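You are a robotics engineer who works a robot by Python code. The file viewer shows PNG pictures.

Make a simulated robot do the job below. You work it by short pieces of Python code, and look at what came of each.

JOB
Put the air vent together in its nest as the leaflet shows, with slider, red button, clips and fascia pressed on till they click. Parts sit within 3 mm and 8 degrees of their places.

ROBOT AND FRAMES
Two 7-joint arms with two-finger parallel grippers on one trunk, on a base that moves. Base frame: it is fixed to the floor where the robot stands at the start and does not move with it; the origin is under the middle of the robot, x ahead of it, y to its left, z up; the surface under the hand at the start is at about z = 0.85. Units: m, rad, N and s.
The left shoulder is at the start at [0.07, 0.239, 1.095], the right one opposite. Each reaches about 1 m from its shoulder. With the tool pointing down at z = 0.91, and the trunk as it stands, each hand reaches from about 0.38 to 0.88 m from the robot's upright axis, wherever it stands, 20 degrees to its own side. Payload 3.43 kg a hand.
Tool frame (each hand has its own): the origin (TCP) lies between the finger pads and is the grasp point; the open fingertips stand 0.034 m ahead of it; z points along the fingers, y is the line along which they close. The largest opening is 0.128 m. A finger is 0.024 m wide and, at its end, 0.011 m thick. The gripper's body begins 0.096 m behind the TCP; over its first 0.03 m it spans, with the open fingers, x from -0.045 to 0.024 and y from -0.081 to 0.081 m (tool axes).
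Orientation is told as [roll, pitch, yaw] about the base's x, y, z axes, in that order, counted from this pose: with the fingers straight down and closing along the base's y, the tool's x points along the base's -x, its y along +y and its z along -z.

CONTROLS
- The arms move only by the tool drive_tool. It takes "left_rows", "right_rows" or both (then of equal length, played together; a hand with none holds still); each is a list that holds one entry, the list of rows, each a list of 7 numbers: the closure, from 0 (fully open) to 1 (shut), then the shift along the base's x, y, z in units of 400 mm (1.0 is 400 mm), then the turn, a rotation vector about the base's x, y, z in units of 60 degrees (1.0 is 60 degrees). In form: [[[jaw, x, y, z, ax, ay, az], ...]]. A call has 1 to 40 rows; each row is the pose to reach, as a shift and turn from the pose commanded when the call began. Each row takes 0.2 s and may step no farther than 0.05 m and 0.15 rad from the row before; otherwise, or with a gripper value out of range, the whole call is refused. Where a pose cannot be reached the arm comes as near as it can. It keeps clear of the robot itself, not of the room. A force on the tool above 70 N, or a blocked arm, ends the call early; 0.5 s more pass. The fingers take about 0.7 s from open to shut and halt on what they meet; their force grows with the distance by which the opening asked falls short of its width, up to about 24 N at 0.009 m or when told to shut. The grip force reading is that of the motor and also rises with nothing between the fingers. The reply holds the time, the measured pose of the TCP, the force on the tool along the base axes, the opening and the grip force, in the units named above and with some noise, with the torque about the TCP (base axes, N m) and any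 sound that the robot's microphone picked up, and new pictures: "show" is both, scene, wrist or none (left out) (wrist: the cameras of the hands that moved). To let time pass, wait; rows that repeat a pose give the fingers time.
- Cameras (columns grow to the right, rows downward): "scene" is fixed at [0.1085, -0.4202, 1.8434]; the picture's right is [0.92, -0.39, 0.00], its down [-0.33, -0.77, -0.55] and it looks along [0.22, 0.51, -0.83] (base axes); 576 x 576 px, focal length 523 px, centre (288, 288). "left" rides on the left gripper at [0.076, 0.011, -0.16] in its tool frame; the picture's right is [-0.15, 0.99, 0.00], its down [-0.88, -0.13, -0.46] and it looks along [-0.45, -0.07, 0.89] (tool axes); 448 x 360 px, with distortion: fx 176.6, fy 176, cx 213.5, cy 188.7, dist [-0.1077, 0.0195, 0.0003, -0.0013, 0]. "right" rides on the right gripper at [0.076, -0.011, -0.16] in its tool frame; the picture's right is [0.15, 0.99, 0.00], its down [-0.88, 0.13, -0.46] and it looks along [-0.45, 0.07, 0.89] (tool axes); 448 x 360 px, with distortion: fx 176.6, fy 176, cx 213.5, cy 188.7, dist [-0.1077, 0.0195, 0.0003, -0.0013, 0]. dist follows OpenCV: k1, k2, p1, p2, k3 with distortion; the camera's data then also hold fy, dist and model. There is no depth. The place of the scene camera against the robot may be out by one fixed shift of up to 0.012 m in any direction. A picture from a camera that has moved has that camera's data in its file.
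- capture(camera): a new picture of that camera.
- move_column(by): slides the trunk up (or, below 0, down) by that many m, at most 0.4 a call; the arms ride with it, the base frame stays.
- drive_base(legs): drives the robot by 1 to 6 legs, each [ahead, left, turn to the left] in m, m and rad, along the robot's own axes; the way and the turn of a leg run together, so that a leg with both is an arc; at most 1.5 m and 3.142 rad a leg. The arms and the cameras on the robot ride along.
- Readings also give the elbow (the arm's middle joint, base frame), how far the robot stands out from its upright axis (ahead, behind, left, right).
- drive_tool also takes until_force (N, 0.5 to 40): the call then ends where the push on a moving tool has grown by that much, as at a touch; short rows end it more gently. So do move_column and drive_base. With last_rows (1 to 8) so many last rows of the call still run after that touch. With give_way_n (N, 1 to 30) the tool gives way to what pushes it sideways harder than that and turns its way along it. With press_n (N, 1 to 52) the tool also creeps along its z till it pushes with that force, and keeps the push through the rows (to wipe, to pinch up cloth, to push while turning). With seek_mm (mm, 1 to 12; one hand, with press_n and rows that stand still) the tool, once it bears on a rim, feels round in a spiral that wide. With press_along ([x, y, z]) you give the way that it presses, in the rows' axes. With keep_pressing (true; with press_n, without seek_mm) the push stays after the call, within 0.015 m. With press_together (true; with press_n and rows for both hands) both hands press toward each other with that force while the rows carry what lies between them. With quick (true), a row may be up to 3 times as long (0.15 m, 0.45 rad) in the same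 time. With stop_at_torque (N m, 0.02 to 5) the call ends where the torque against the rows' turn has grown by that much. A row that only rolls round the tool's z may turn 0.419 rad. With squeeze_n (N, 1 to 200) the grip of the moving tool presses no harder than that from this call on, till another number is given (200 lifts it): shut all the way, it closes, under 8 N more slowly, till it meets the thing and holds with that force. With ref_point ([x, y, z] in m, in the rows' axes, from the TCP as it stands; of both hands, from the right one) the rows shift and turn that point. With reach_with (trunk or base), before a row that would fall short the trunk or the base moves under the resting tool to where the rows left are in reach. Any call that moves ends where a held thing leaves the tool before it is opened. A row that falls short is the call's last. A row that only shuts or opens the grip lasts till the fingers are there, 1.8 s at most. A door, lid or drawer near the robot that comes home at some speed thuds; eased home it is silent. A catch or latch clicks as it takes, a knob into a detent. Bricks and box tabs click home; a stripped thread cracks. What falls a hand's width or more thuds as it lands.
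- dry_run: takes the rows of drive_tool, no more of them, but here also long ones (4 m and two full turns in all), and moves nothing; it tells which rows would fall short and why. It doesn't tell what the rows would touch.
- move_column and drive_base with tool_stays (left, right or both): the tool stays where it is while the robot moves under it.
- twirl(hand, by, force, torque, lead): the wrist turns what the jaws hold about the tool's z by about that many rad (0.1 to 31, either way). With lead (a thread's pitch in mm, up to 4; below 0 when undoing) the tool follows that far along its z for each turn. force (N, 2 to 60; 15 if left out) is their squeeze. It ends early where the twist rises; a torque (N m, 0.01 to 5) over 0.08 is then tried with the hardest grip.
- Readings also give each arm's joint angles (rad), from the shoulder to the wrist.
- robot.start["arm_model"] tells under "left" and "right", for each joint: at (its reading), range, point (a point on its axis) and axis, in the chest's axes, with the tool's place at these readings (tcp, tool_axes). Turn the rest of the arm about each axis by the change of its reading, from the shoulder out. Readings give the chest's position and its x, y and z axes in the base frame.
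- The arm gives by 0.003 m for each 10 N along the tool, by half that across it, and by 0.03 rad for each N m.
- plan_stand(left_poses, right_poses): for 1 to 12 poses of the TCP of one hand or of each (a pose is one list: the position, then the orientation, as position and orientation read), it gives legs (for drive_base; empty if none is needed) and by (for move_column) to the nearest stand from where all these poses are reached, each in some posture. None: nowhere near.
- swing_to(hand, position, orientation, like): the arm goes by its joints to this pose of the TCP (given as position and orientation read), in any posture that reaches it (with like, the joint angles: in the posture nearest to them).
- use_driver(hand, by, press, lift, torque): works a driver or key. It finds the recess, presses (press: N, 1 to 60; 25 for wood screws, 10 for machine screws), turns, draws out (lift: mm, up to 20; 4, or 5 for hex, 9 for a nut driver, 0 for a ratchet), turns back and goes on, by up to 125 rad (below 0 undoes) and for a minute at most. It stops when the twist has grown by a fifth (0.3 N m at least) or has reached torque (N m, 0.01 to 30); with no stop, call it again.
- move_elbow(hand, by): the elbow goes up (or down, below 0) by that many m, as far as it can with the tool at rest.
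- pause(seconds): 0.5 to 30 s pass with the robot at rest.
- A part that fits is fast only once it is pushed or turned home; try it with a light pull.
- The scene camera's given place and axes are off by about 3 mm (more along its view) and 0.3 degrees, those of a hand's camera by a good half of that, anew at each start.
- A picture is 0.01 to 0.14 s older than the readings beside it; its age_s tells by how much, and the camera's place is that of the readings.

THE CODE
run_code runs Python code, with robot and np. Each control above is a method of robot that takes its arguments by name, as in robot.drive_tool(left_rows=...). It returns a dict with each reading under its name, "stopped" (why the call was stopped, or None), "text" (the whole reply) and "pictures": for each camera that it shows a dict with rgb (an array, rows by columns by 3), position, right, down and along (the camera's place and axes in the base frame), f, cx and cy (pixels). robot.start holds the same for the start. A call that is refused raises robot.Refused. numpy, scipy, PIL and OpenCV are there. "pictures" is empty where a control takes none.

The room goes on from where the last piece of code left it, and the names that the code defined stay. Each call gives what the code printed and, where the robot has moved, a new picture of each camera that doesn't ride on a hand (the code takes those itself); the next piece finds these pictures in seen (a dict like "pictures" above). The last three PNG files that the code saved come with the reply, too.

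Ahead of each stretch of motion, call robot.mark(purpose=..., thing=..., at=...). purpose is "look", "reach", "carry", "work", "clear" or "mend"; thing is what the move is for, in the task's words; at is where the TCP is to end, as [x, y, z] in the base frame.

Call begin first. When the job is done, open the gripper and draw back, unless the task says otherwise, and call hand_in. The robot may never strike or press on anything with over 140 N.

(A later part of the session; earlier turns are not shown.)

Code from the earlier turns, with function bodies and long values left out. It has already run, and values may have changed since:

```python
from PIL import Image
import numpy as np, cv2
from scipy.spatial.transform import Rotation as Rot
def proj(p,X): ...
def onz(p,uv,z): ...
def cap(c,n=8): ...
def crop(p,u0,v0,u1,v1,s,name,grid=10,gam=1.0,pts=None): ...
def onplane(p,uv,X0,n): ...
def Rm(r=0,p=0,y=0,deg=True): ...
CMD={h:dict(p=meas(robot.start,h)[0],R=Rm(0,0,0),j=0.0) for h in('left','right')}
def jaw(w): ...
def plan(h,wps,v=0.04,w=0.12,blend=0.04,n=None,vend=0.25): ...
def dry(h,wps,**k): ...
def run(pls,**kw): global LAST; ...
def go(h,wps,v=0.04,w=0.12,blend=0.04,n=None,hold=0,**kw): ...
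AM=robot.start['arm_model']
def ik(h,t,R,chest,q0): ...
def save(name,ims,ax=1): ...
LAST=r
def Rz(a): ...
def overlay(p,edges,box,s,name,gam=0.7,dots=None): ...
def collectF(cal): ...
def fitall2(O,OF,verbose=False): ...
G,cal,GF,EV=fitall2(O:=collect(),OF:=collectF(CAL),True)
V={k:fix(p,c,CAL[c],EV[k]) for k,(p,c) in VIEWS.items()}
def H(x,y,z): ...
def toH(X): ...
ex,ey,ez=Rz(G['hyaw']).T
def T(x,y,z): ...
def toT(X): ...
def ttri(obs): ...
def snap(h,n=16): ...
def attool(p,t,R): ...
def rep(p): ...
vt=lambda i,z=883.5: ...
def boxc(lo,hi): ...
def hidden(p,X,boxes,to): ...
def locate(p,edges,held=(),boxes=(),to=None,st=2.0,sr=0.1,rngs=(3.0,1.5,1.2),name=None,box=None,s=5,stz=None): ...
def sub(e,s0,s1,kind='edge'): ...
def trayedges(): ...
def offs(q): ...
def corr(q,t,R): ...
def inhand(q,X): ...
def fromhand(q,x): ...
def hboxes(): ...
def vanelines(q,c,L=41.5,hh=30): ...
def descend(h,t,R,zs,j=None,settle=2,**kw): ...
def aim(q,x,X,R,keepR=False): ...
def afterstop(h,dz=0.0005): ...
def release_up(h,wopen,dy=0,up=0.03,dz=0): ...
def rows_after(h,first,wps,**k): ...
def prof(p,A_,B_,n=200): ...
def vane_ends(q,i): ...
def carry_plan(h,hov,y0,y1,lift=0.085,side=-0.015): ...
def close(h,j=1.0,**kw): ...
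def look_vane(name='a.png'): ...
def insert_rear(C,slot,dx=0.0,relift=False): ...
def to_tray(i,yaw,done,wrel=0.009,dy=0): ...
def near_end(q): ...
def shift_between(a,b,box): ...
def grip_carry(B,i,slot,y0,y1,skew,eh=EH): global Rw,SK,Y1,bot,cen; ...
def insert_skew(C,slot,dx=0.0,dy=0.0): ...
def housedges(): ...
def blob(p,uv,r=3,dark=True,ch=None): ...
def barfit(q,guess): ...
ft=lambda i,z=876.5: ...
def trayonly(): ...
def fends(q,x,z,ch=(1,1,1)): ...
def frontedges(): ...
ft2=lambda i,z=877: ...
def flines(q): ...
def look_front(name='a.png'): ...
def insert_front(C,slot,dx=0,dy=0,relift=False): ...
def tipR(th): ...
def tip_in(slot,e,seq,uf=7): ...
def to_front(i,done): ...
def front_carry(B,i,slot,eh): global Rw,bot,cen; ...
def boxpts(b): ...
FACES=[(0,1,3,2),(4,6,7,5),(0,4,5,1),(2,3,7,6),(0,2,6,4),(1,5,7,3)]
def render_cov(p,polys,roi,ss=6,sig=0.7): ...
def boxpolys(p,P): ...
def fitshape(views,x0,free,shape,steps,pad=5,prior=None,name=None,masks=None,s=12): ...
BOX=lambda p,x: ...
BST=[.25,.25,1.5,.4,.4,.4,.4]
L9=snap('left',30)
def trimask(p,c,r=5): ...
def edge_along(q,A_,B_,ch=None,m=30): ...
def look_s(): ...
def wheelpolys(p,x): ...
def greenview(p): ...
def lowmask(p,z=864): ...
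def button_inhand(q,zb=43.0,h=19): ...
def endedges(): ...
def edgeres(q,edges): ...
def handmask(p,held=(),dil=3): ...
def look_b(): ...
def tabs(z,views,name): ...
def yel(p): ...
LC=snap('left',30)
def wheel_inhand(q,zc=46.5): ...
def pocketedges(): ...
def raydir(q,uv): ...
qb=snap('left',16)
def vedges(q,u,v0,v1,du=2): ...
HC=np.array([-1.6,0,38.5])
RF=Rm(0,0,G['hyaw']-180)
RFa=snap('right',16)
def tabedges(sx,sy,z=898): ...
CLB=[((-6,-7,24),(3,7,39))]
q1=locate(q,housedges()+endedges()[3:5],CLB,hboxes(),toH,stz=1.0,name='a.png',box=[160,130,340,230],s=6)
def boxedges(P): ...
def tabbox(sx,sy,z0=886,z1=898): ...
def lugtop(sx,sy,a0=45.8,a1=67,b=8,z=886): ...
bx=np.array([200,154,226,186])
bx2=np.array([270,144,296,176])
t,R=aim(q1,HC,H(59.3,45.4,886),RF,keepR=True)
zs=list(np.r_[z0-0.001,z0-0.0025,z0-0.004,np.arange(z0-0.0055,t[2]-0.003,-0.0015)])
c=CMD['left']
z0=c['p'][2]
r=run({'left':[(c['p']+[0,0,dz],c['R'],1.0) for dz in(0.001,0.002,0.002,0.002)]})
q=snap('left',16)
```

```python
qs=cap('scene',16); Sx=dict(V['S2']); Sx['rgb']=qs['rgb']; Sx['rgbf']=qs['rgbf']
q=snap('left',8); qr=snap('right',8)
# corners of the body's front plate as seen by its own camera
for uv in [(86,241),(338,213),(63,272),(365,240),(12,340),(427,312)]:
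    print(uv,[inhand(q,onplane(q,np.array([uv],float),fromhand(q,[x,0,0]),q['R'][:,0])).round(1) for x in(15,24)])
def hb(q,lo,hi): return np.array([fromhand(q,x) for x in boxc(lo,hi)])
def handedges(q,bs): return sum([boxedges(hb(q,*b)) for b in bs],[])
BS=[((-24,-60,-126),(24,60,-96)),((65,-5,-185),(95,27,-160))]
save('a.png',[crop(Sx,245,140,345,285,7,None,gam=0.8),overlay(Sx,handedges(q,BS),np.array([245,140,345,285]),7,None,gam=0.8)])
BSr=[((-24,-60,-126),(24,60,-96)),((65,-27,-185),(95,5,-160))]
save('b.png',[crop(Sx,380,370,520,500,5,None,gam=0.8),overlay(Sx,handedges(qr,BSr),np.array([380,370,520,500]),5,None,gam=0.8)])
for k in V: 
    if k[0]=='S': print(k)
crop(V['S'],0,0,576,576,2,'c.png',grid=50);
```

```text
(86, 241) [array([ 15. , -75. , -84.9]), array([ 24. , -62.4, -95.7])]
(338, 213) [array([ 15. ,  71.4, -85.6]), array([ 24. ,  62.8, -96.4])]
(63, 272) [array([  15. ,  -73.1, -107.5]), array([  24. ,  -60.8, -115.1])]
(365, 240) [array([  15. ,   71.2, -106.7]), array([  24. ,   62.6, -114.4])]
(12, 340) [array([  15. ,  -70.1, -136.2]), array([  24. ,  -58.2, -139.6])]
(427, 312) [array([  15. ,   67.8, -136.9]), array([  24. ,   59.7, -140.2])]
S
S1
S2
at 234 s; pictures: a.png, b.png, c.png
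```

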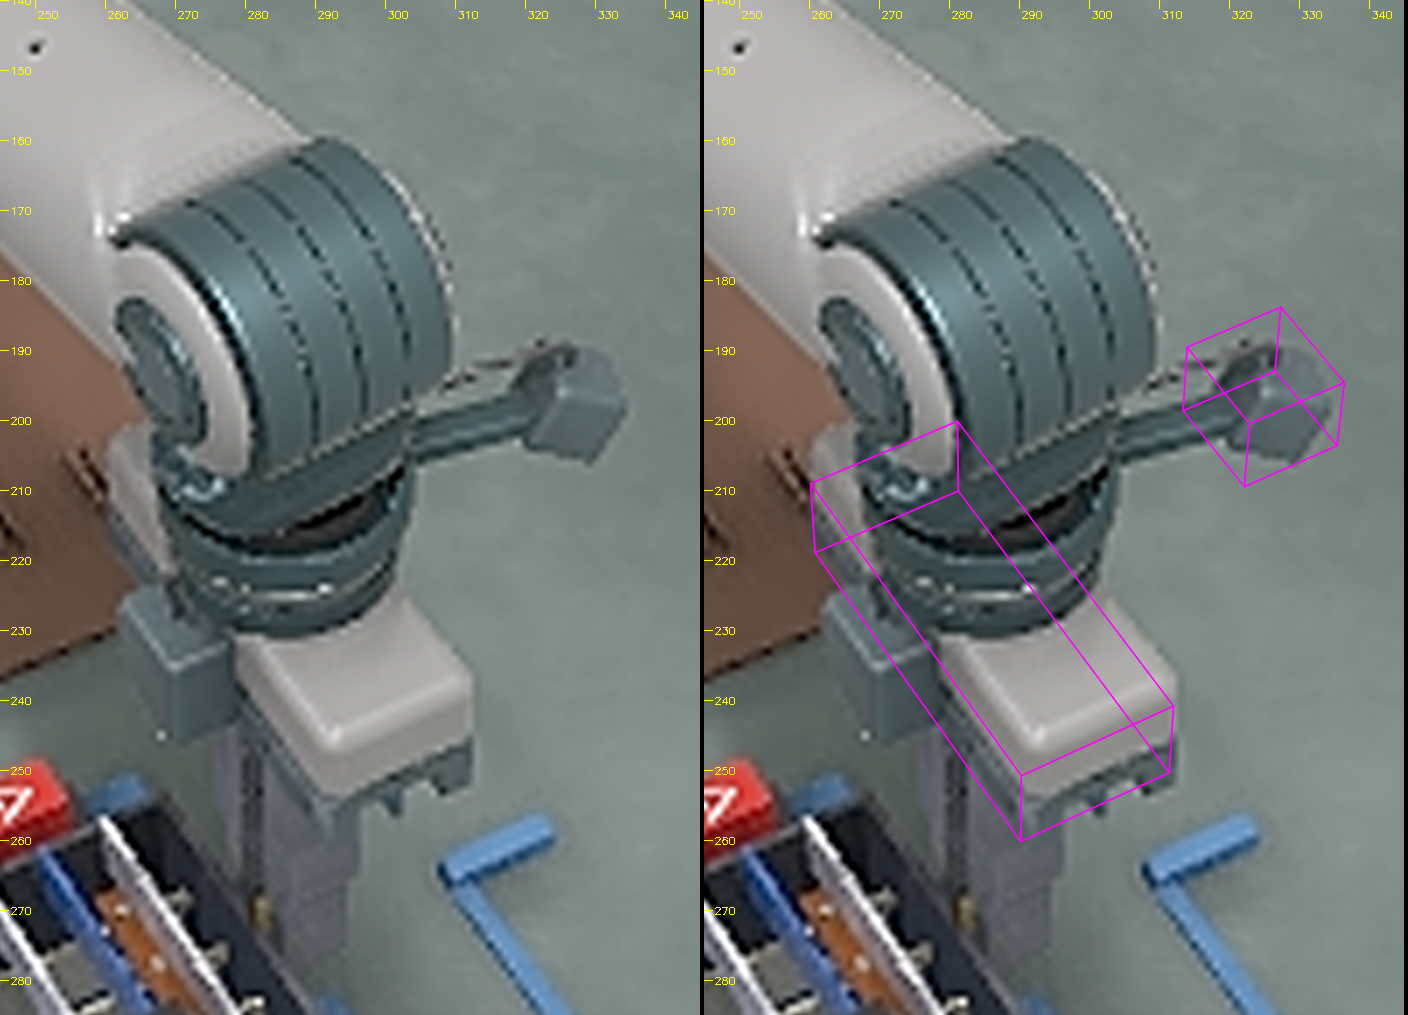

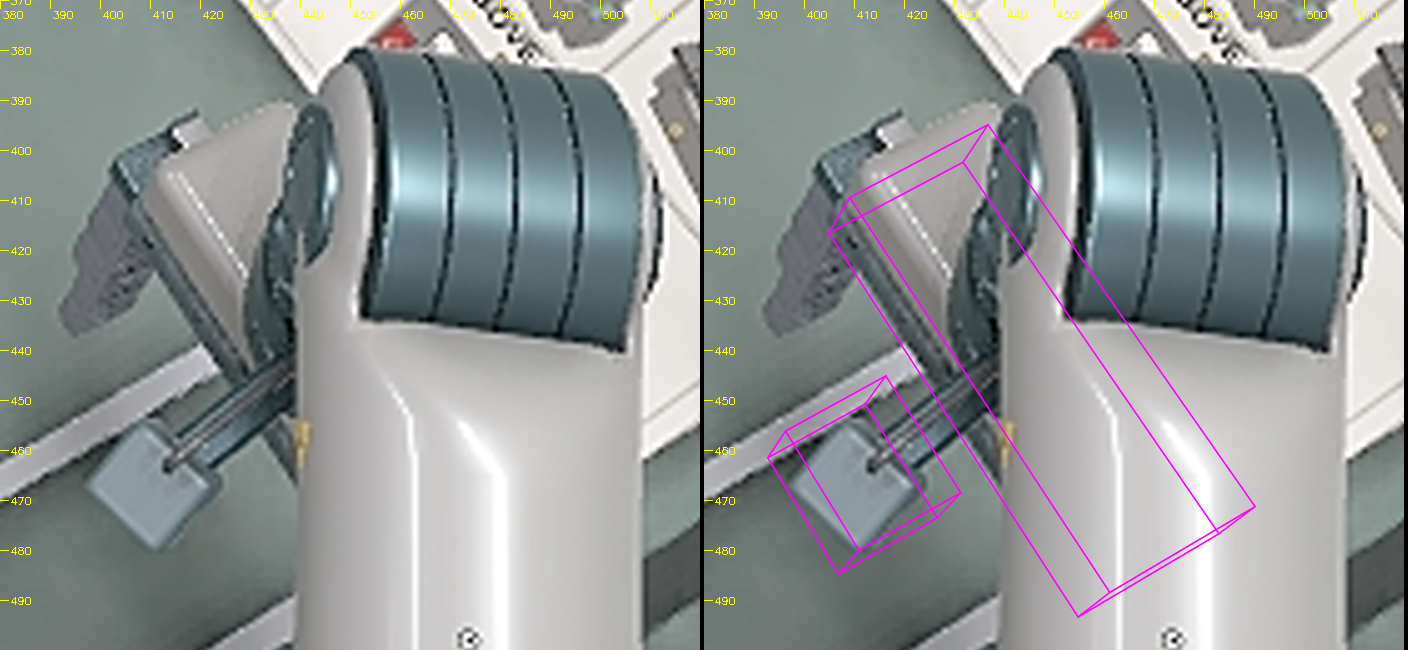

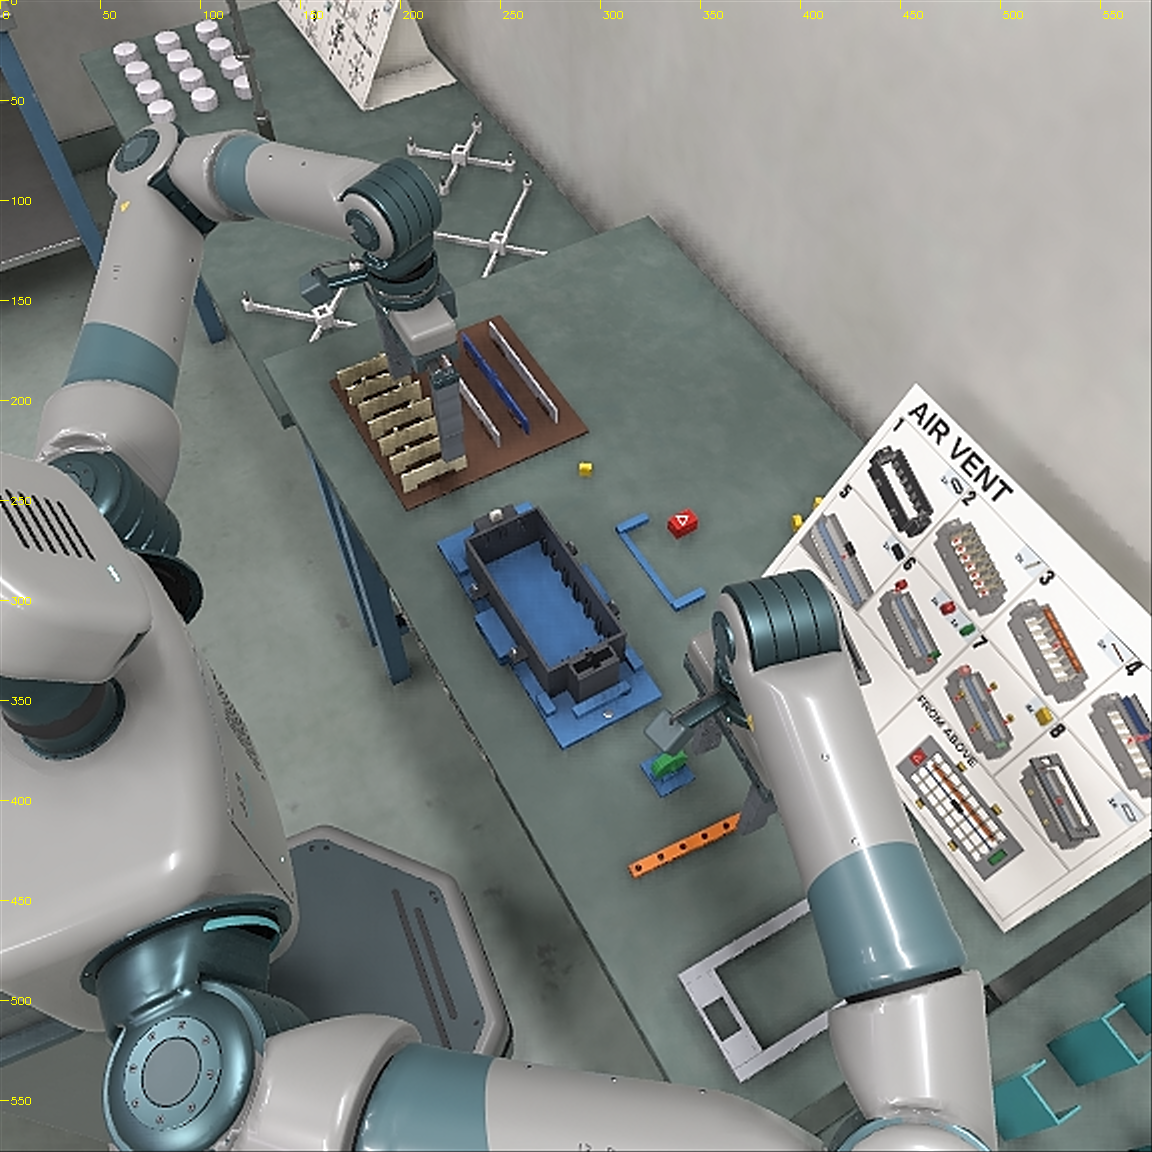

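```python
for p,uvs in ((Sx,[(325,108.5),(380,165),(432,218)]),(RFa,[(385,292),(440,292.5)]),(V['L0'],[(257,220),(225,227),(170,233),(68,256),(35,261)]),(qb,[(448,186),(400,213),(366,234)])):
    print([ (toH(onz(p,np.array([uv],float),0.85))[:2].round(0)) for uv in uvs])
for nm,X_ in dict(BL=(0.530,0.076,0.852),BR=(0.578,-0.342,0.85),TL=(0.681,0.092,1.113),TR=(0.727,-0.325,1.113),base=(0.72,0.097,.85),c2=(.6287,.1442,.857),c3=(.6675,.1572,.857),c4=(.772,-.066,.857)).items(): print(nm,toH(np.array(X_)).round(0))
p=V['L0']
for uv in [(85.5,238),(67.5,239),(61,243),(49,216),(56,197)]: print(uv,toH(onz(p,np.array([uv],float),0.853)).round(0))
for k in ('LC','LC2','LC3'): pass
Image.fromarray(cv2.resize(LC['rgb'],None,fx=2.4,fy=2.4,interpolation=cv2.INTER_CUBIC)).save('a.png')
Image.fromarray(cv2.resize(L9['rgb'],None,fx=2.4,fy=2.4,interpolation=cv2.INTER_CUBIC)).save('b.png')
crop(Sx,150,0,250,70,8,'c.png');
```

```text
[array([467., 523.]), array([470., 250.]), array([474.,  33.])]
[array([467., 200.]), array([470., 440.])]
[array([470., 527.]), array([470., 419.]), array([448., 229.]), array([ 468., -236.]), array([ 465., -425.])]
[array([385., -90.]), array([312., -88.]), array([254., -87.])]
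BL [208. -89. 852.]
BR [ 208. -510.  850.]
TL [ 360.  -90. 1113.]
TR [ 357. -510. 1113.]
base [399. -90. 850.]
c2 [314. -32. 857.]
c3 [354. -24. 857.]
c4 [ 432. -258.  857.]
(85.5, 238) [396. -90. 853.]
(67.5, 239) [ 385. -169.  853.]
(61, 243) [ 397. -213.  853.]
(49, 216) [ 275. -170.  853.]
(56, 197) [216. -89. 853.]
at 234 s; pictures: a.png, b.png, c.png
```

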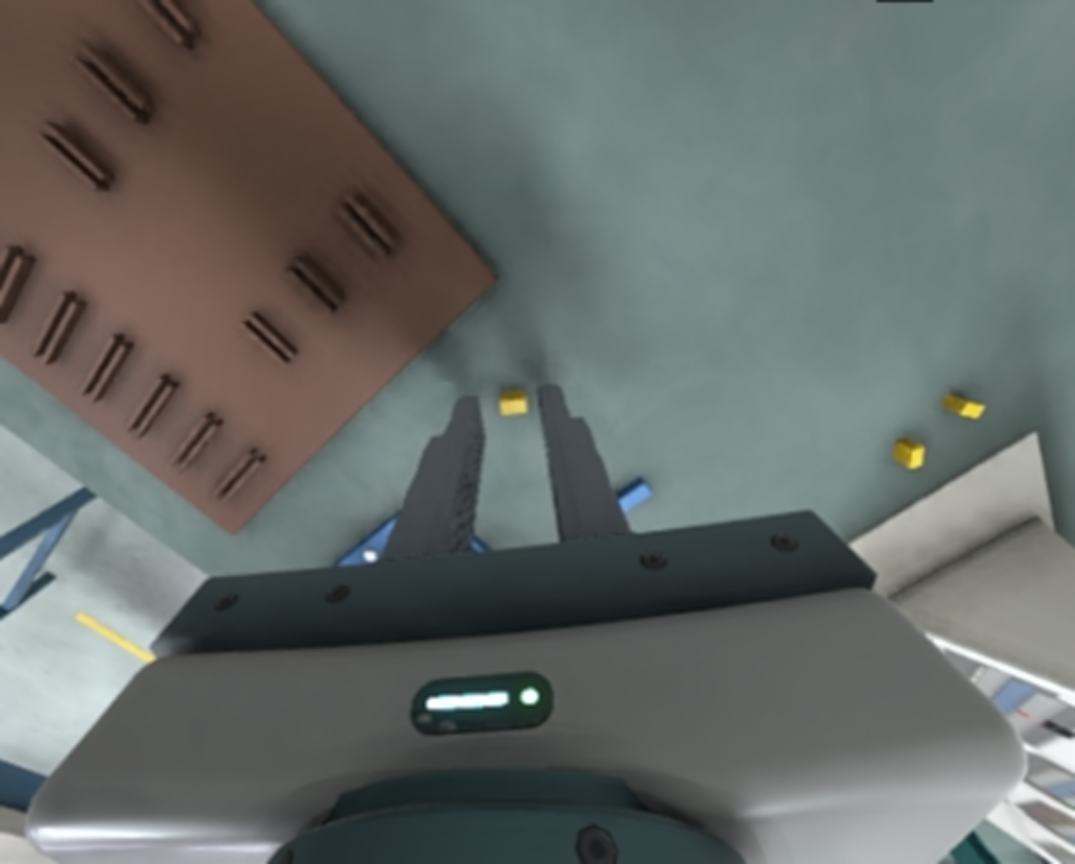

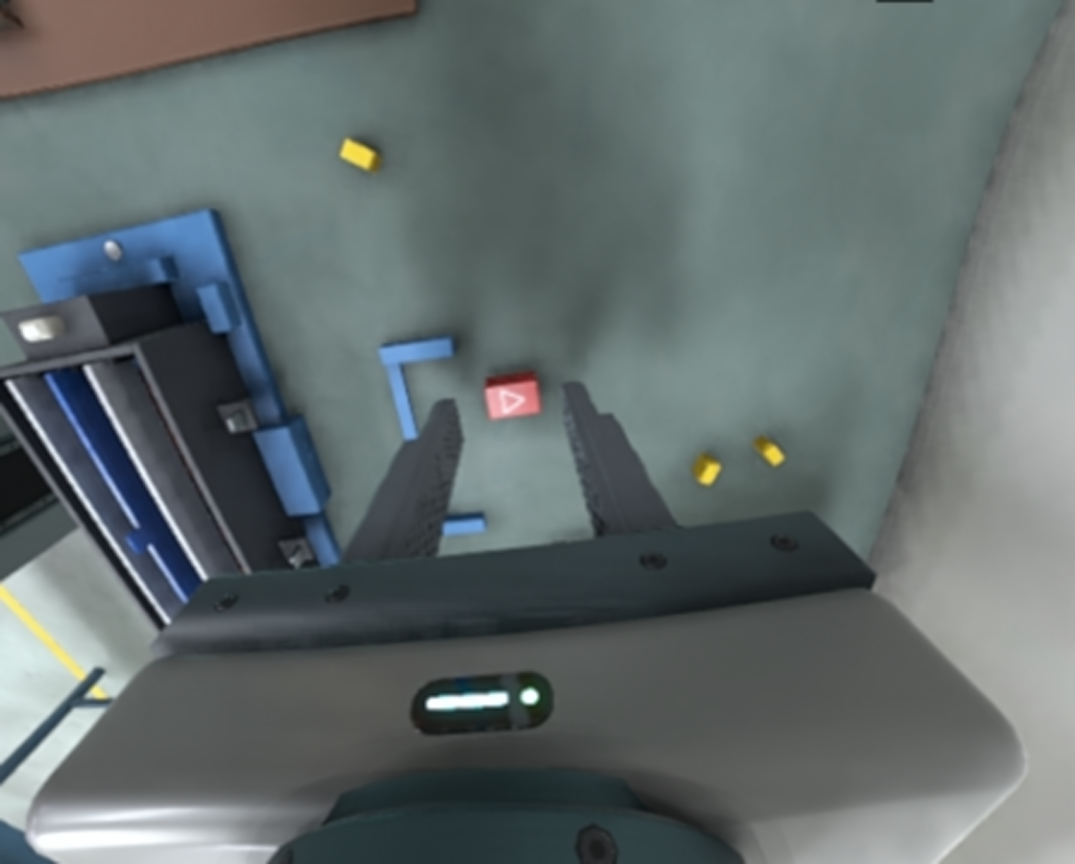

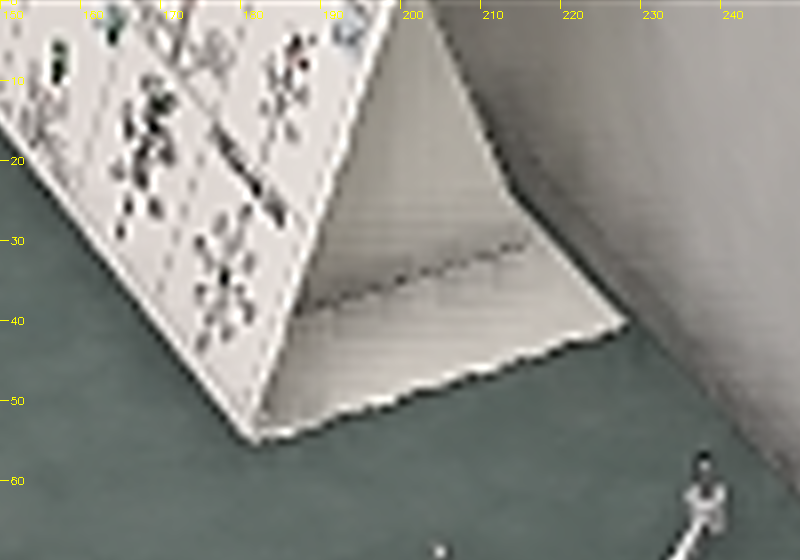

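```python
for h in('left',):
    print(np.array(AM[h]['point']).round(3)); print(np.array(AM[h]['axis']).round(2)); print(np.array(AM[h]['range']).round(2))
print([k for k in LAST if not k.startswith(('left','right'))])
CH=np.array(LAST['chest position']) if 'chest position' in LAST else None
print(CH)
def fk2(h,qj):
    m=AM[h]; T_=np.eye(4); pts=[];axs=[]
    for i in range(7):
        a=np.array(m['axis'][i]);a=a/np.linalg.norm(a);p=np.array(m['point'][i])
        pts.append(T_[:3,:3]@p+T_[:3,3]); axs.append(T_[:3,:3]@a)
        R=Rot.from_rotvec(a*(qj[i]-m['at'][i])).as_matrix(); Ti=np.eye(4);Ti[:3,:3]=R;Ti[:3,3]=p-R@p; T_=T_@Ti
    return np.array(pts),np.array(axs)
def cyl(c,a,r,l0,l1,n=24,m=5):
    a=a/np.linalg.norm(a); u=np.cross(a,[0.31,0.57,0.76]); u/=np.linalg.norm(u); w=np.cross(a,u); th=np.linspace(0,2*np.pi,n,endpoint=False)
    return np.array([c+a*l+r*(np.cos(t_)*u+np.sin(t_)*w) for l in np.linspace(l0,l1,m) for t_ in th])
qj=np.array(LAST['left_joint angles']); P_,A_=fk2('left',qj); P_=P_+CH; print(P_.round(3),A_.round(2))
wc=fromhand(q,[0,0,-241])
pts=np.r_[cyl(wc,A_[5],0.038,-0.036,0.036,m=2),cyl(q['t'],q['R'][:,2],0.032,-0.2,-0.145,m=2),cyl(wc,A_[4],0.04,-0.2,-0.08,m=2)]
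im1=crop(Sx,200,100,345,285,5,None,gam=0.8,pts=pts)
qj=np.array(LAST['right_joint angles']); P2,A2_=fk2('right',qj); wc=fromhand(qr,[0,0,-241])
pts=np.r_[cyl(wc,A2_[5],0.038,-0.036,0.036,m=2),cyl(wc,A2_[4],0.04,-0.2,-0.08,m=2)]
save('a.png',[im1,crop(Sx,380,370,530,560,5,None,gam=0.8,pts=pts)])
```

```text
[[0.067 0.161 0.001]
 [0.067 0.237 0.001]
 [0.063 0.349 0.064]
 [0.086 0.607 0.218]
 [0.19  0.627 0.256]
 [0.414 0.608 0.303]
 [0.414 0.608 0.248]]
[[ 0.   -1.   -0.  ]
 [ 1.   -0.    0.06]
 [ 0.03 -0.87 -0.49]
 [ 0.22  0.49 -0.85]
 [-0.98  0.08 -0.2 ]
 [-0.08 -1.   -0.  ]
 [-0.01 -0.    1.  ]]
[[-1.15  2.97]
 [-0.4   2.57]
 [-2.57  2.57]
 [ 0.03  2.51]
 [-2.86  2.86]
 [-2.01  2.01]
 [-3.    3.  ]]
['stopped', 'text', 'clock', 'trunk travel left (down, up)', 'robot x, y, heading', 'stands out', 'chest position', 'chest axes', 'pictures']
[-0.1324 -0.0007  1.0965]
[[-0.066  0.16   1.097]
 [-0.066  0.236  1.098]
 [ 0.028  0.324  1.098]
 [ 0.269  0.505  1.107]
 [ 0.32   0.408  1.13 ]
 [ 0.362  0.187  1.17 ]
 [ 0.363  0.187  1.115]] [[ 0.   -1.   -0.  ]
 [-0.01 -0.    1.  ]
 [-0.73 -0.68 -0.01]
 [ 0.15 -0.15 -0.98]
 [-0.18  0.97 -0.18]
 [-0.98 -0.19 -0.01]
 [-0.01 -0.01  1.  ]]
at 234 s; pictures: a.png
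```

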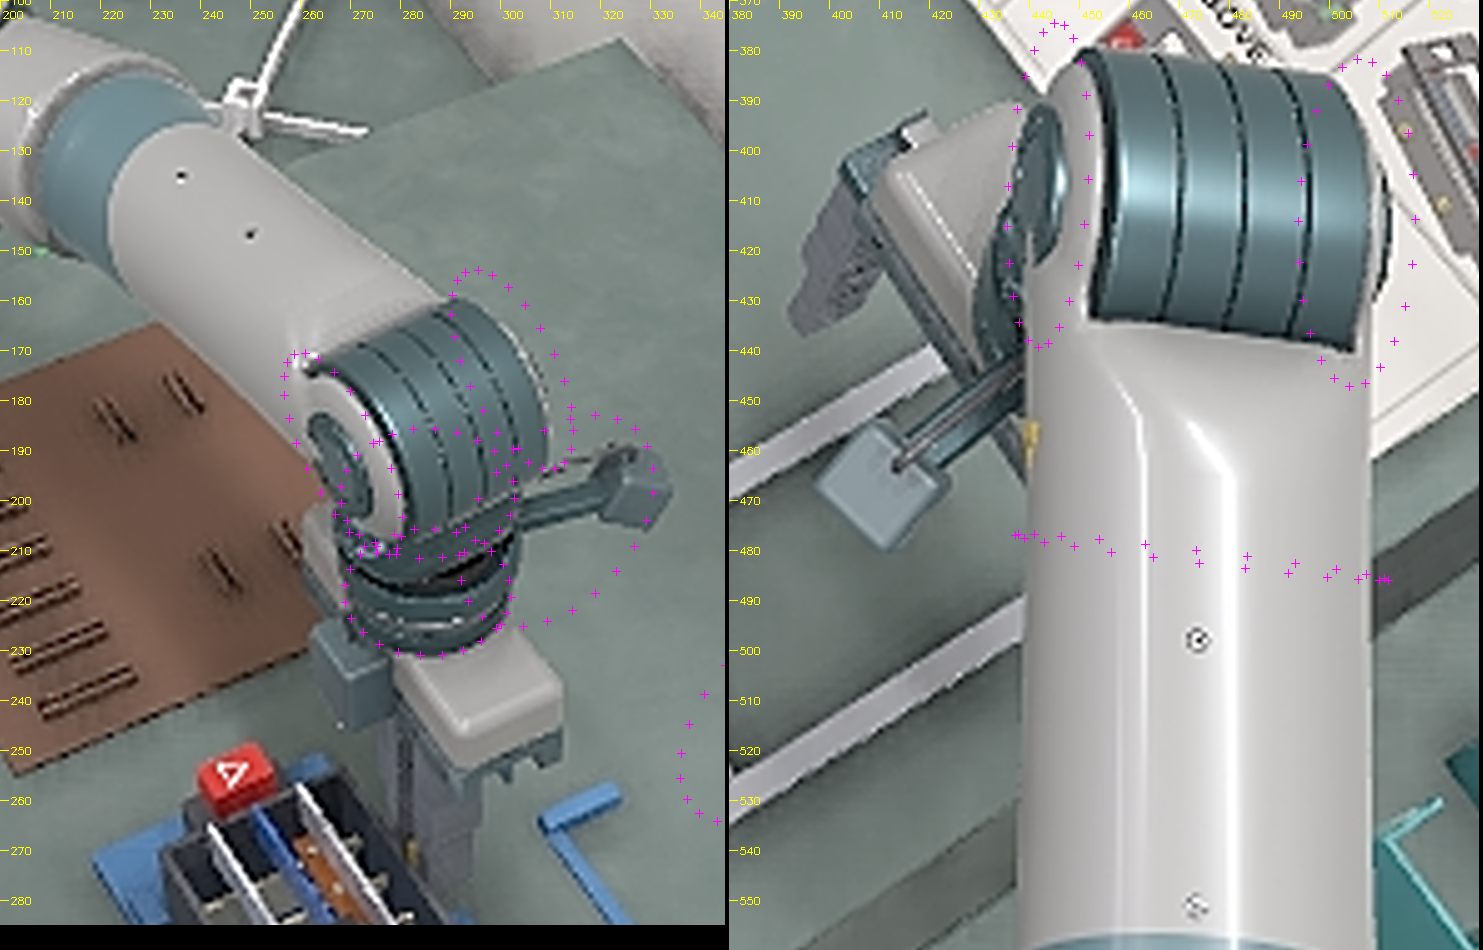

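```python
def boxsurf(lo,hi,st=8):
    g=[np.linspace(a,b,max(2,int(np.ceil(abs(b-a)/st))+1)) for a,b in zip(lo,hi)]
    X_=np.stack(np.meshgrid(*g,indexing='ij'),-1); m=np.ones(X_.shape[:3],bool); m[1:-1,1:-1,1:-1]=False; return X_[m]
def handpts(h,w):
    w=w*500; s_=1 if h=='left' else -1; P={}
    P['fing']=np.concatenate([boxsurf((-12,s*w,-10),(12,s*(w+11),34),6) for s in(-1,1)]+[boxsurf((-12,s*w,-96),(12.5,s*(w+17),-10)) for s in(-1,1)])
    P['body']=np.r_[boxsurf((-24,-62.5,-143),(24,62.5,-96),5),boxsurf((-45,-18,-140),(-24,18,-96),6),cyl(np.zeros(3),np.array([0,0,1.]),33,-215,-143,m=10)]
    P['cam']=np.r_[boxsurf((66,s_*13-16,-188),(98,s_*13+16,-156),6),boxsurf((30,s_*8-7,-195),(70,s_*8+7,-170))]
    return P
ENV=dict(wall=470.,yl=-90.,yr=-510.,wl=-170.,wr=-430.,wb=388.,wt=362.)
def sdpoly(P2,poly):
    poly=np.array(poly,float); d=np.full(len(P2),1e9); ins=np.ones(len(P2),bool)
    for a,b in zip(poly,np.roll(poly,-1,0)):
        e=b-a; s=np.clip((P2-a)@e/(e@e),0,1); d=np.minimum(d,np.linalg.norm(P2-a-s[:,None]*e,axis=1)); ins&=(e[0]*(P2[:,1]-a[1])-e[1]*(P2[:,0]-a[0]))>0
    return np.where(ins,-d,d)
def sdprism(Q,poly,y0,y1):
    a=sdpoly(Q[:,[0,2]],poly); b=np.maximum(y0-Q[:,1],Q[:,1]-y1)
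    return np.minimum(np.maximum(a,b),0)+np.hypot(np.maximum(a,0),np.maximum(b,0))
def toHs(X_): return np.c_[(X_[:,:2]*1000-[G['hx'],G['hy']])@np.array([ex[:2],ey[:2]]).T,X_[:,2]*1000]
def envd(X_):
    Q=toHs(X_); e=ENV
    return dict(wall=e['wall']-Q[:,0],table=Q[:,2]-850,board=sdprism(Q,[(206,850),(214,850),(364,1111),(358,1115)],e['yr'],e['yl']),
      wedge=sdprism(Q,[(210,850),(e['wb'],850),(e['wt'],1111)],e['wr'],e['wl']),plate=sdprism(Q,[(208,850),(398,850),(398,854),(208,854)],e['yr'],e['yl']))
def clear(h,t,R,w,qj=None,chest=None,verbose=True,skip=()):
    P={k:t+v@R.T/1000 for k,v in handpts(h,w).items()}; wc=t-R[:,2]*0.241
    if qj is not None:
        P_,A_=fk2(h,qj); P['wrist']=cyl(wc,A_[5],0.037,-0.036,0.036,m=7); P['fore']=np.r_[cyl(wc,A_[4],0.041,0.03,0.24,m=22),cyl(wc,A_[4],0.055,0.24,0.38,m=10)]
    else:
        u=np.random.RandomState(0).randn(400,3); P['wrist']=wc+0.05*u/np.linalg.norm(u,axis=1)[:,None]
    out={(k,e):float(d.min()) for k,v in P.items() for e,d in envd(v).items() if (k,e) not in skip}
    s=sorted(out.items(),key=lambda x:x[1])
    if verbose: print('  '.join(f'{a}-{b} {d:.0f}' for (a,b),d in s[:6]))
    return s
def tilt(yaw,th): return Rm(0,0,yaw)@Rot.from_euler('y',-th,degrees=True).as_matrix()   # th>0: hand leans to its camera side
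R_=tilt(0,20); print('check',-R_[:,2],R_[:,0])
qL=np.array(LAST['left_joint angles'])
C3=np.array([.669,.156,.85])
for th in(0,4):
    R_=tilt(-135,th); t_=C3+[0,0,0.0045]-R_[:,2]*0.034
    qq,e=ik('left',t_,R_,CH,qL); print(th,qq.round(2),round(e,4)); clear('left',t_,R_,0.028,qq)
    dry('left',[(CMD['left']['p']+[0,0,.03],None,None),(t_+[-.03,.05,.05],R_,None),(t_,R_,None)])
for sy in(1,-1):
    for th in(0,10,20):
        R_=tilt(G['hyaw'],th); t_=H(-59.5,sy*45.4,889+4.5)-R_[:,2]*0.034
        qq,e=ik('left',t_,R_,CH,qL+[0,0,0,0,0,0,3.1]); print('near',sy,th,qq.round(2),round(e,4))
```

```text
check [-0.342  -0.      0.9397] [-0.9397  0.     -0.342 ]
0 [ 1.58  0.21 -1.48  0.72  1.51 -1.64 -1.84] 0.0004
fing-table 4  wrist-board 16  cam-wall 20  body-board 26  fing-plate 38  body-wall 57
12 rows: every row is in reach
4 [ 1.58  0.17 -1.46  0.59  1.55 -1.66 -1.93] 0.0006
fing-table 4  cam-wall 8  wrist-board 32  body-board 36  fing-plate 38  body-wall 47
12 rows: every row is in reach
near 1 0 [ 1.59  0.77 -1.35  2.47  1.77 -1.7   1.82] 0.0001
near 1 10 [ 1.65  0.74 -1.41  2.49  1.74 -1.7   1.89] 0.1399
near 1 20 [ 1.73  0.68 -1.51  2.49  1.73 -1.7   1.95] 0.3111
near -1 0 [ 1.6   0.51 -1.39  2.36  1.74 -1.69  1.98] 0.0001
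near -1 10 [ 1.62  0.46 -1.39  2.47  1.61 -1.75  2.12] 0.0001
near -1 20 [ 1.67  0.38 -1.46  2.49  1.58 -1.8   2.23] 0.1222
at 234 s; pictures: scene
```

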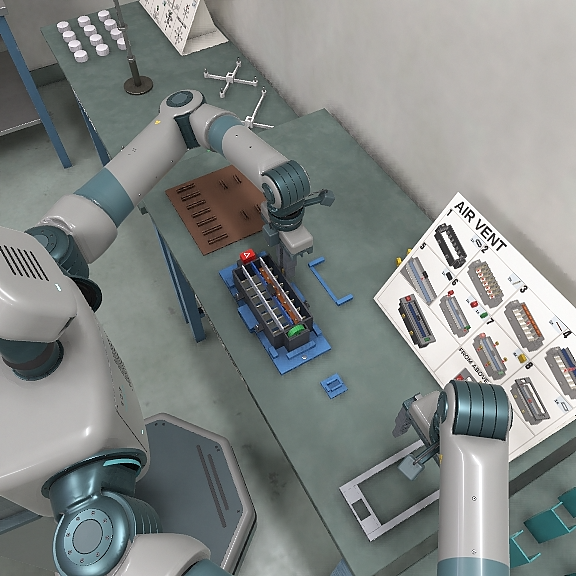

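```python
C2=np.array([.630,.143,.85])
def tilt2(yaw,th,ph): return tilt(yaw,th)@Rot.from_euler('x',ph,degrees=True).as_matrix()
for yaw,ths in((-16,(0,10,15,20,25,30)),(164,(-25,-15,0,10))):
    for th in ths:
        for ph in(0,):
            R_=tilt2(yaw,th,ph); t_=C2+[0,0,0.006]-R_[:,2]*0.034
            qq,e=ik('left',t_,R_,CH,np.array([1.58,.3,-1.48,1,1.5,-1.64,0.3 if yaw<0 else -2.8])); print(yaw,th,ph,round(e,3),end=' | '); clear('left',t_,R_,0.024,qq,skip=[('fing','table')])
for ph in(-8,-5,5,8):
    R_=tilt2(-16,0,ph); t_=C2+[0,0,0.006]-R_[:,2]*0.034
    qq,e=ik('left',t_,R_,CH,np.array([1.58,.3,-1.48,1,1.5,-1.64,0.3])); print(-16,0,ph,round(e,3),end=' | '); clear('left',t_,R_,0.024,qq,skip=[('fing','table')])
print('clip 4: closing axis level; az = heading of the lean from table +y toward the robot')
C4=H(432,-258,850)
for side in(1,-1):
  for az in(0,5,10,15,20,25):
    row=[]
    for th in(30,40,50,55,60,65,70):
        yaw=G['hyaw']-90+az+(0 if side>0 else 180); R_=tilt(yaw,side*th); t_=C4+[0,0,0.002+0.012*np.sin(np.radians(th))]-R_[:,2]*0.030
        s=clear('left',t_,R_,0.028,None,verbose=False,skip=[('fing','table')]); row.append(f'{th}:{s[0][0][0]}-{s[0][0][1]} {s[0][1]:.0f}')
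    print(side,az,' | '.join(row))
```

```text
-16 0 0 0.0 | body-board -3  fing-plate 30  fing-board 31  wrist-board 34  body-wedge 69  cam-board 76
-16 10 0 0.0 | body-board -2  fing-plate 31  fing-board 34  wrist-board 73  body-wedge 78  cam-board 100
-16 15 0 0.0 | body-board 4  fing-plate 31  fing-board 37  body-wedge 83  wrist-board 90  fing-wedge 109
-16 20 0 0.0 | body-board 13  fing-plate 31  fing-board 39  body-wedge 88  wrist-board 105  fing-wedge 111
-16 25 0 0.0 | body-board 22  fing-plate 32  fing-board 41  body-wedge 94  fing-wedge 111  body-plate 113
-16 30 0 0.0 | body-board 31  fing-plate 32  fing-board 43  body-wedge 100  body-table 107  body-plate 107
164 -25 0 0.0 | body-board 22  cam-board 31  fing-plate 32  fing-board 41  body-wedge 94  body-table 105
164 -15 0 0.0 | body-board 4  cam-board 13  fing-plate 31  fing-board 36  body-wedge 83  wrist-board 90
164 0 0 0.0 | body-board -3  cam-board 18  fing-plate 30  fing-board 31  wrist-board 34  cam-wall 63
164 10 0 0.0 | body-board -4  wrist-board -2  cam-wall 29  cam-board 30  fing-plate 30  fing-board 32
-16 0 -8 0.0 | body-board -3  fing-board 15  wrist-board 19  fing-plate 30  body-wedge 47  cam-board 60
-16 0 -5 0.0 | body-board -3  fing-board 21  wrist-board 25  fing-plate 30  body-wedge 55  cam-board 65
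-16 0 5 0.0 | body-board 3  fing-plate 31  fing-board 42  wrist-board 43  body-wedge 80  cam-board 89
-16 0 8 0.0 | body-board 12  fing-plate 31  fing-board 48  wrist-board 49  body-wedge 87  wrist-wall 88
clip 4: closing axis level; az = heading of the lean from table +y toward the robot
1 0 30:body-wall -25 | 40:body-wall -25 | 50:body-wall -25 | 55:body-wall -25 | 60:body-wall -25 | 65:body-wall -25 | 70:body-wall -25
1 5 30:body-wall -21 | 40:body-wall -19 | 50:body-wall -17 | 55:body-wall -16 | 60:body-wall -16 | 65:body-wall -15 | 70:cam-table -15
1 10 30:body-wedge -20 | 40:body-wedge -20 | 50:body-wedge -19 | 55:body-wedge -11 | 60:body-wall -7 | 65:body-wall -5 | 70:cam-table -15
1 15 30:body-wedge -26 | 40:body-wedge -26 | 50:body-wedge -26 | 55:body-wedge -18 | 60:body-wedge -10 | 65:fing-wedge -5 | 70:cam-table -15
1 20 30:body-wedge -31 | 40:body-wedge -32 | 50:body-wedge -31 | 55:body-wedge -25 | 60:body-wedge -18 | 65:fing-wedge -12 | 70:cam-table -15
1 25 30:body-wedge -37 | 40:body-wedge -38 | 50:body-wedge -37 | 55:body-wedge -33 | 60:body-wedge -26 | 65:body-wedge -20 | 70:fing-wedge -18
-1 0 30:body-wall -25 | 40:body-wall -25 | 50:body-wall -25 | 55:body-wall -25 | 60:body-wall -25 | 65:body-wall -25 | 70:body-wall -25
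-1 5 30:body-wall -21 | 40:body-wall -19 | 50:body-wall -17 | 55:body-wall -16 | 60:body-wall -16 | 65:body-wall -15 | 70:body-wall -15
-1 10 30:body-wedge -20 | 40:body-wedge -20 | 50:body-wedge -19 | 55:body-wedge -11 | 60:body-wall -7 | 65:body-wall -5 | 70:body-wall -4
-1 15 30:body-wedge -26 | 40:body-wedge -26 | 50:body-wedge -26 | 55:body-wedge -18 | 60:body-wedge -10 | 65:fing-wedge -5 | 70:fing-wedge -6
-1 20 30:body-wedge -31 | 40:body-wedge -32 | 50:body-wedge -31 | 55:body-wedge -25 | 60:body-wedge -18 | 65:fing-wedge -12 | 70:fing-wedge -12
-1 25 30:body-wedge -37 | 40:body-wedge -38 | 50:body-wedge -37 | 55:body-wedge -33 | 60:body-wedge -26 | 65:body-wedge -20 | 70:fing-wedge -18
at 234 s; pictures: none, as the robot has not moved
```

```python
def pathclear(h,pl,q0,chest,every=1,skip=(('fing','table'),),pr=True):
    qq=np.array(q0); worst=[]
    for i,(p,R,j) in enumerate(pl):
        qq,e=ik(h,p,R,chest,qq); s=clear(h,p,R,(1-j)*0.128,qq,verbose=False,skip=skip); worst.append((s[0][1],i,s[0][0],round(e,3)))
    if pr: print(' | '.join(f'{i}:{k[0]}-{k[1]} {d:.0f}'+(f' IK{e}' if e>0.005 else '') for d,i,k,e in worst))
    return qq
c=CMD['left']; p0=c['p']-[0,0,0.002]
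R3_=Rm(0,0,-135); h3=H(353,-17,888.5+22)
saved=dict(CMD['left']); CMD['left']=dict(p=p0,R=c['R'],j=jaw(0.022))
wl=[(p0+ex*0.002+[0,0,0.035],None,None),(H(170,50,965),Rm(0,0,-160),jaw(0.028)),(H(330,25,935),R3_,None),(h3,None,None)]
pl_=plan('left',wl,v=0.04,blend=0.05); pathclear('left',pl_,qL,CH); CMD['left']=saved
print(len(pl_))
```

```text
0:fing-board 182 | 1:fing-plate 179 | 2:fing-board 157 | 3:fing-board 137 | 4:body-board 114 | 5:body-board 89 | 6:body-board 65 | 7:body-board 53 | 8:cam-wall 37 | 9:cam-wall 26 | 10:cam-wall 22
11
at 234 s; pictures: none, as the robot has not moved
```

```python
c=CMD['left']
robot.mark(purpose='clear',thing='clip 1',at=[float(x) for x in p0+[0,0,0.035]])
r=run({'left':[(p0,c['R'],1.0),(p0,c['R'],jaw(0.022)),(p0,c['R'],jaw(0.022)),(p0,c['R'],jaw(0.022))]})
qk=snap('left',8)
robot.mark(purpose='reach',thing='clip 3',at=[float(x) for x in h3])
r=go('left',wl,v=0.04,blend=0.05)
q=snap('left',32); rep(q); LK=q
Image.fromarray(cv2.resize(q['rgb'],None,fx=2.6,fy=2.6,interpolation=cv2.INTER_CUBIC)).save('a.png')
u,v=proj(q,H(432,-258,857)); print(u,v); crop(q,u-50,v-40,u+50,v+40,10,'b.png',gam=0.8)
qs=cap('scene',16); Sx=dict(V['S2']); Sx['rgb']=qs['rgb']; Sx['rgbf']=qs['rgbf']; crop(Sx,210,235,340,380,7,'c.png',gam=0.8);
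```

```text
left p [0.3679 0.1913 0.9293] rpy [  -0.3    0.2 -173.4] err mm [-1.5  0.5  1.7] F [-0.4, 0.2, -0.3] M [0.0, 0.0, 0.01] w 0.0215 g 0.0 elb [0.2668, 0.5109, 1.1056]
   None ['clock: 235.2', "left joints allow a turn about the tool's z of: [1.222, -4.712]"]
left p [0.6632 0.1652 0.9107] rpy [  -0.2    0.2 -135.4] err mm [-2.3  1.1  0.2] F [-0.2, -0.7, 0.3] M [0.03, -0.01, -0.01] w 0.0278 g 0.1 elb [0.3575, 0.3129, 1.1148]
   None ['clock: 237.9', "left joints allow a turn about the tool's z of: [1.047, -4.712]"]
tool [663.3 164.6 910.7] [  -0.12    0.09 -135.36] minus cmd [-2.2  0.5  0.2] [ 0.15  0.02 -0.36]
374.3741931268077 199.2228131508813
at 238 s; pictures: scene, a.png, b.png, c.png
```

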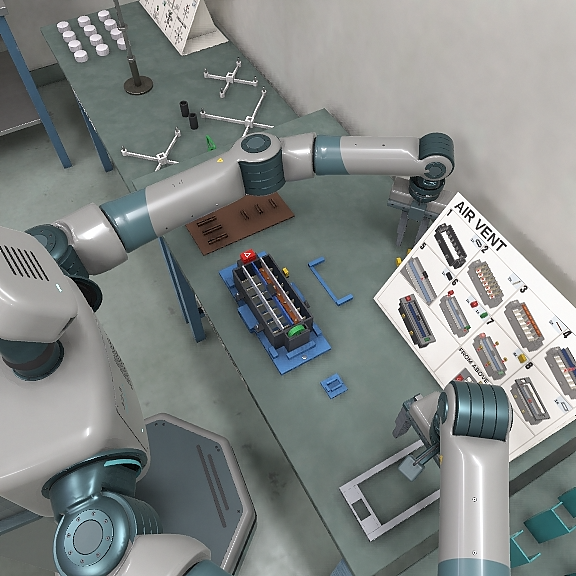

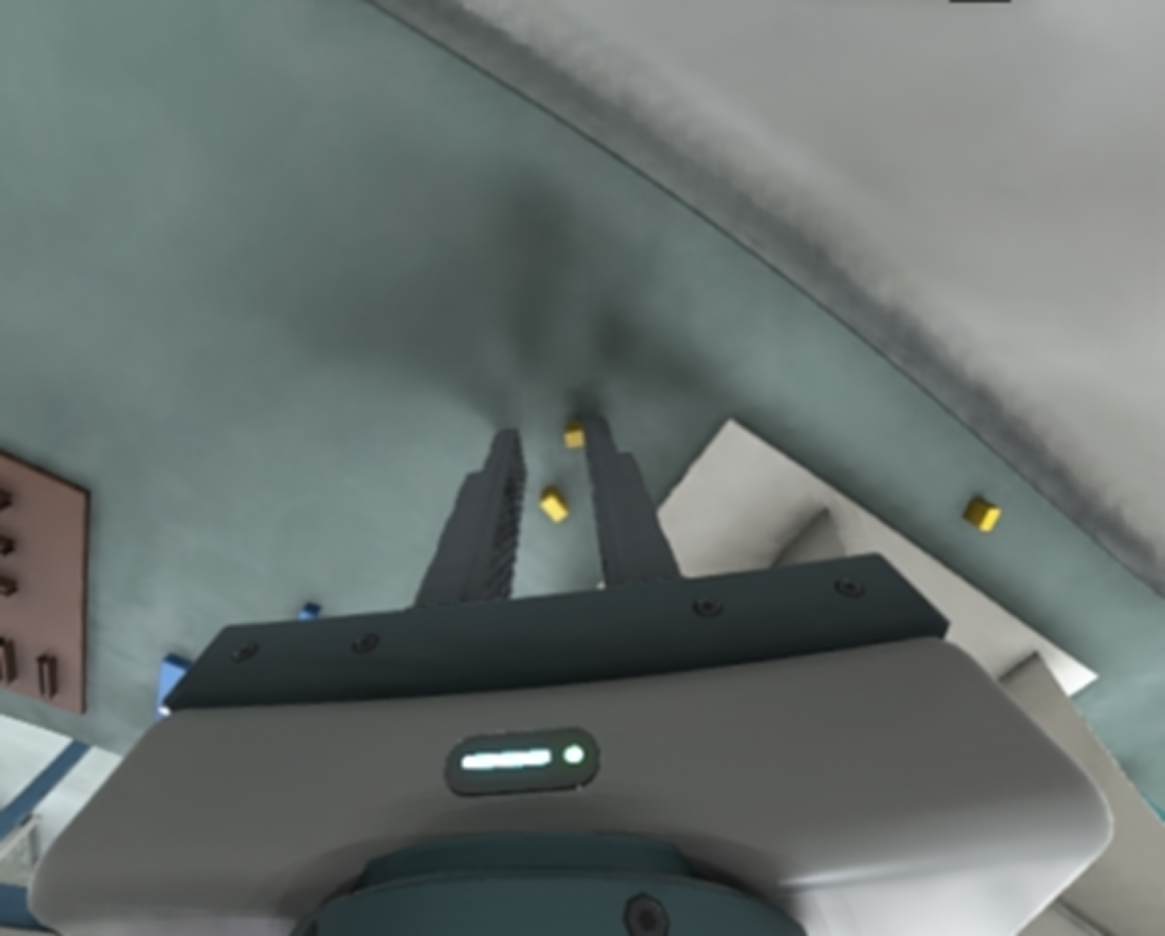

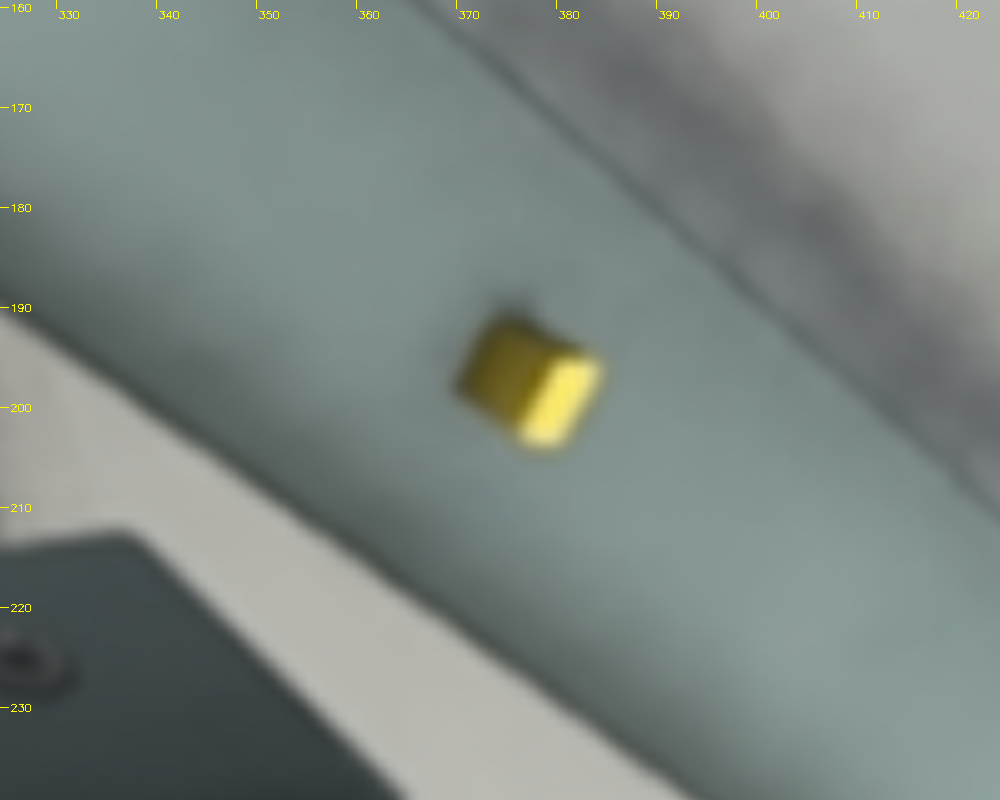

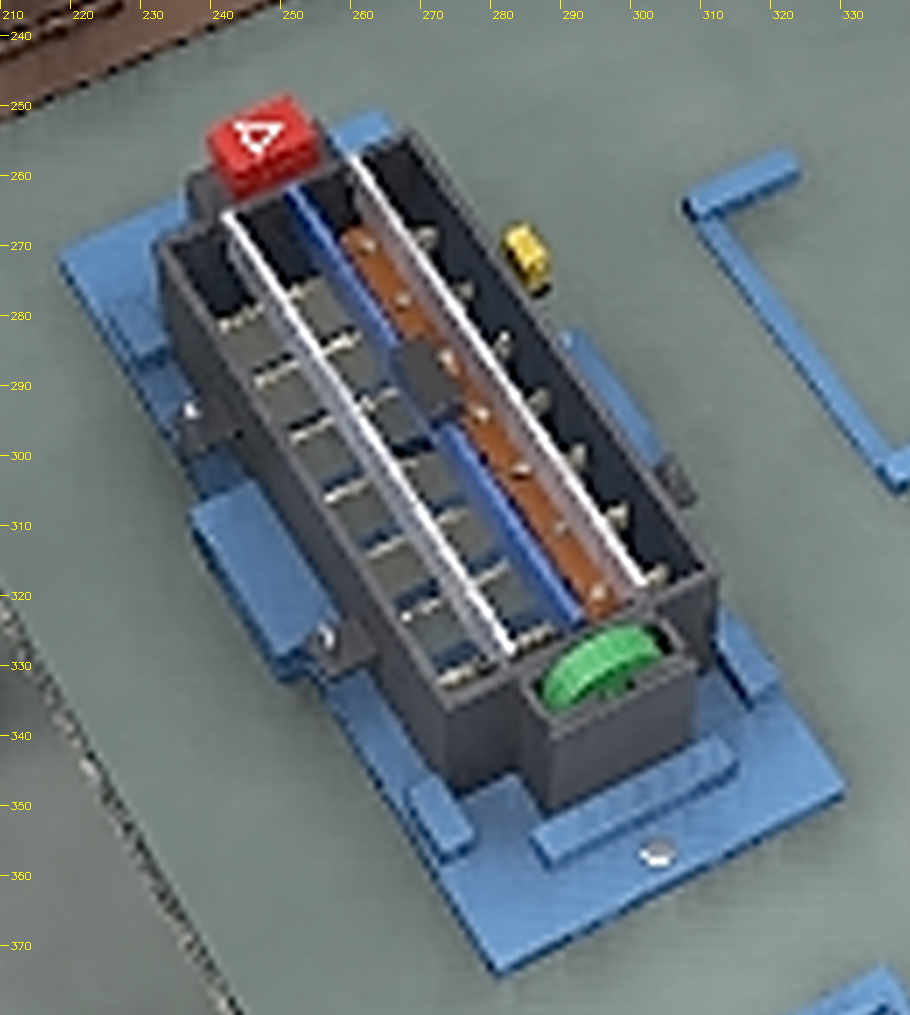

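```python
q=LK; mk_=handmask(q,dil=1)
p4=onz(q,np.array([[377.5,197.5]]),0.857)*1000
x4=fitshape([q],[p4[0],p4[1],15,14,8,850,864],[0,1,2],BOX,BST,pad=4,name='a.png'); print('clip4 H',toH(np.r_[x4[:2],857]/1000).round(1),'yaw H',x4[2]-G['hyaw'])
x4b=fitshape([q,V['L0']],x4,[0,1,2],BOX,BST,pad=3)
x2=fitshape([q],[629,144,74,14,8,850,864],[0,1,2],BOX,BST,pad=3,masks=[mk_])
x3=fitshape([q],[667,157,-45,14,8,850,864],[0,1],BOX,BST,pad=3,masks=[mk_],name='b.png')
for uv in [(281,161),(422,260),(411,267),(318,195),(297,217),(398,251),(383,261)]: print(uv,toH(onz(q,np.array([uv],float),0.854)).round(1))
for uv in [(142,0.5),(250,69),(330,130),(400,189),(446,229)]: print('edge',uv,toH(onz(q,np.array([uv],float),0.85)).round(1))
print('cam',toH(q['position']).round(0))
crop(q,245,150,448,360,5,'c.png',gam=0.8);
```

```text
fit [776.54 -65.65  30.37  14.     8.   850.   864.  ] rms 5.4 it 9
clip4 H [ 436.7 -258.   857. ] yaw H 23.726697534846615
fit [776.54 -65.64  29.08  14.     8.   850.   864.  ] rms 6.5 it 9
fit [626.09 140.    88.9   14.     8.   850.   864.  ] rms 14.5 it 9
fit [671.61 155.05 -45.    14.     8.   850.   864.  ] rms 3.6 it 9
(281, 161) [401.6 -89.4 854. ]
(422, 260) [ 395.  -502.6  854. ]
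(411, 267) [ 370.  -501.6  854. ]
(318, 195) [ 389.8 -171.2  854. ]
(297, 217) [ 344.3 -170.1  854. ]
(398, 251) [ 384.  -420.5  854. ]
(383, 261) [ 350.6 -416.1  854. ]
edge (142, 0.5) [468.4 130.6 850. ]
edge (250, 69) [468.1   3.7 850. ]
edge (330, 130) [ 467. -121.  850.]
edge (400, 189) [ 468.2 -292.6  850. ]
edge (446, 229) [ 467.2 -464.9  850. ]
cam [ 419.   21. 1071.]
at 238 s; pictures: a.png, b.png, c.png
```

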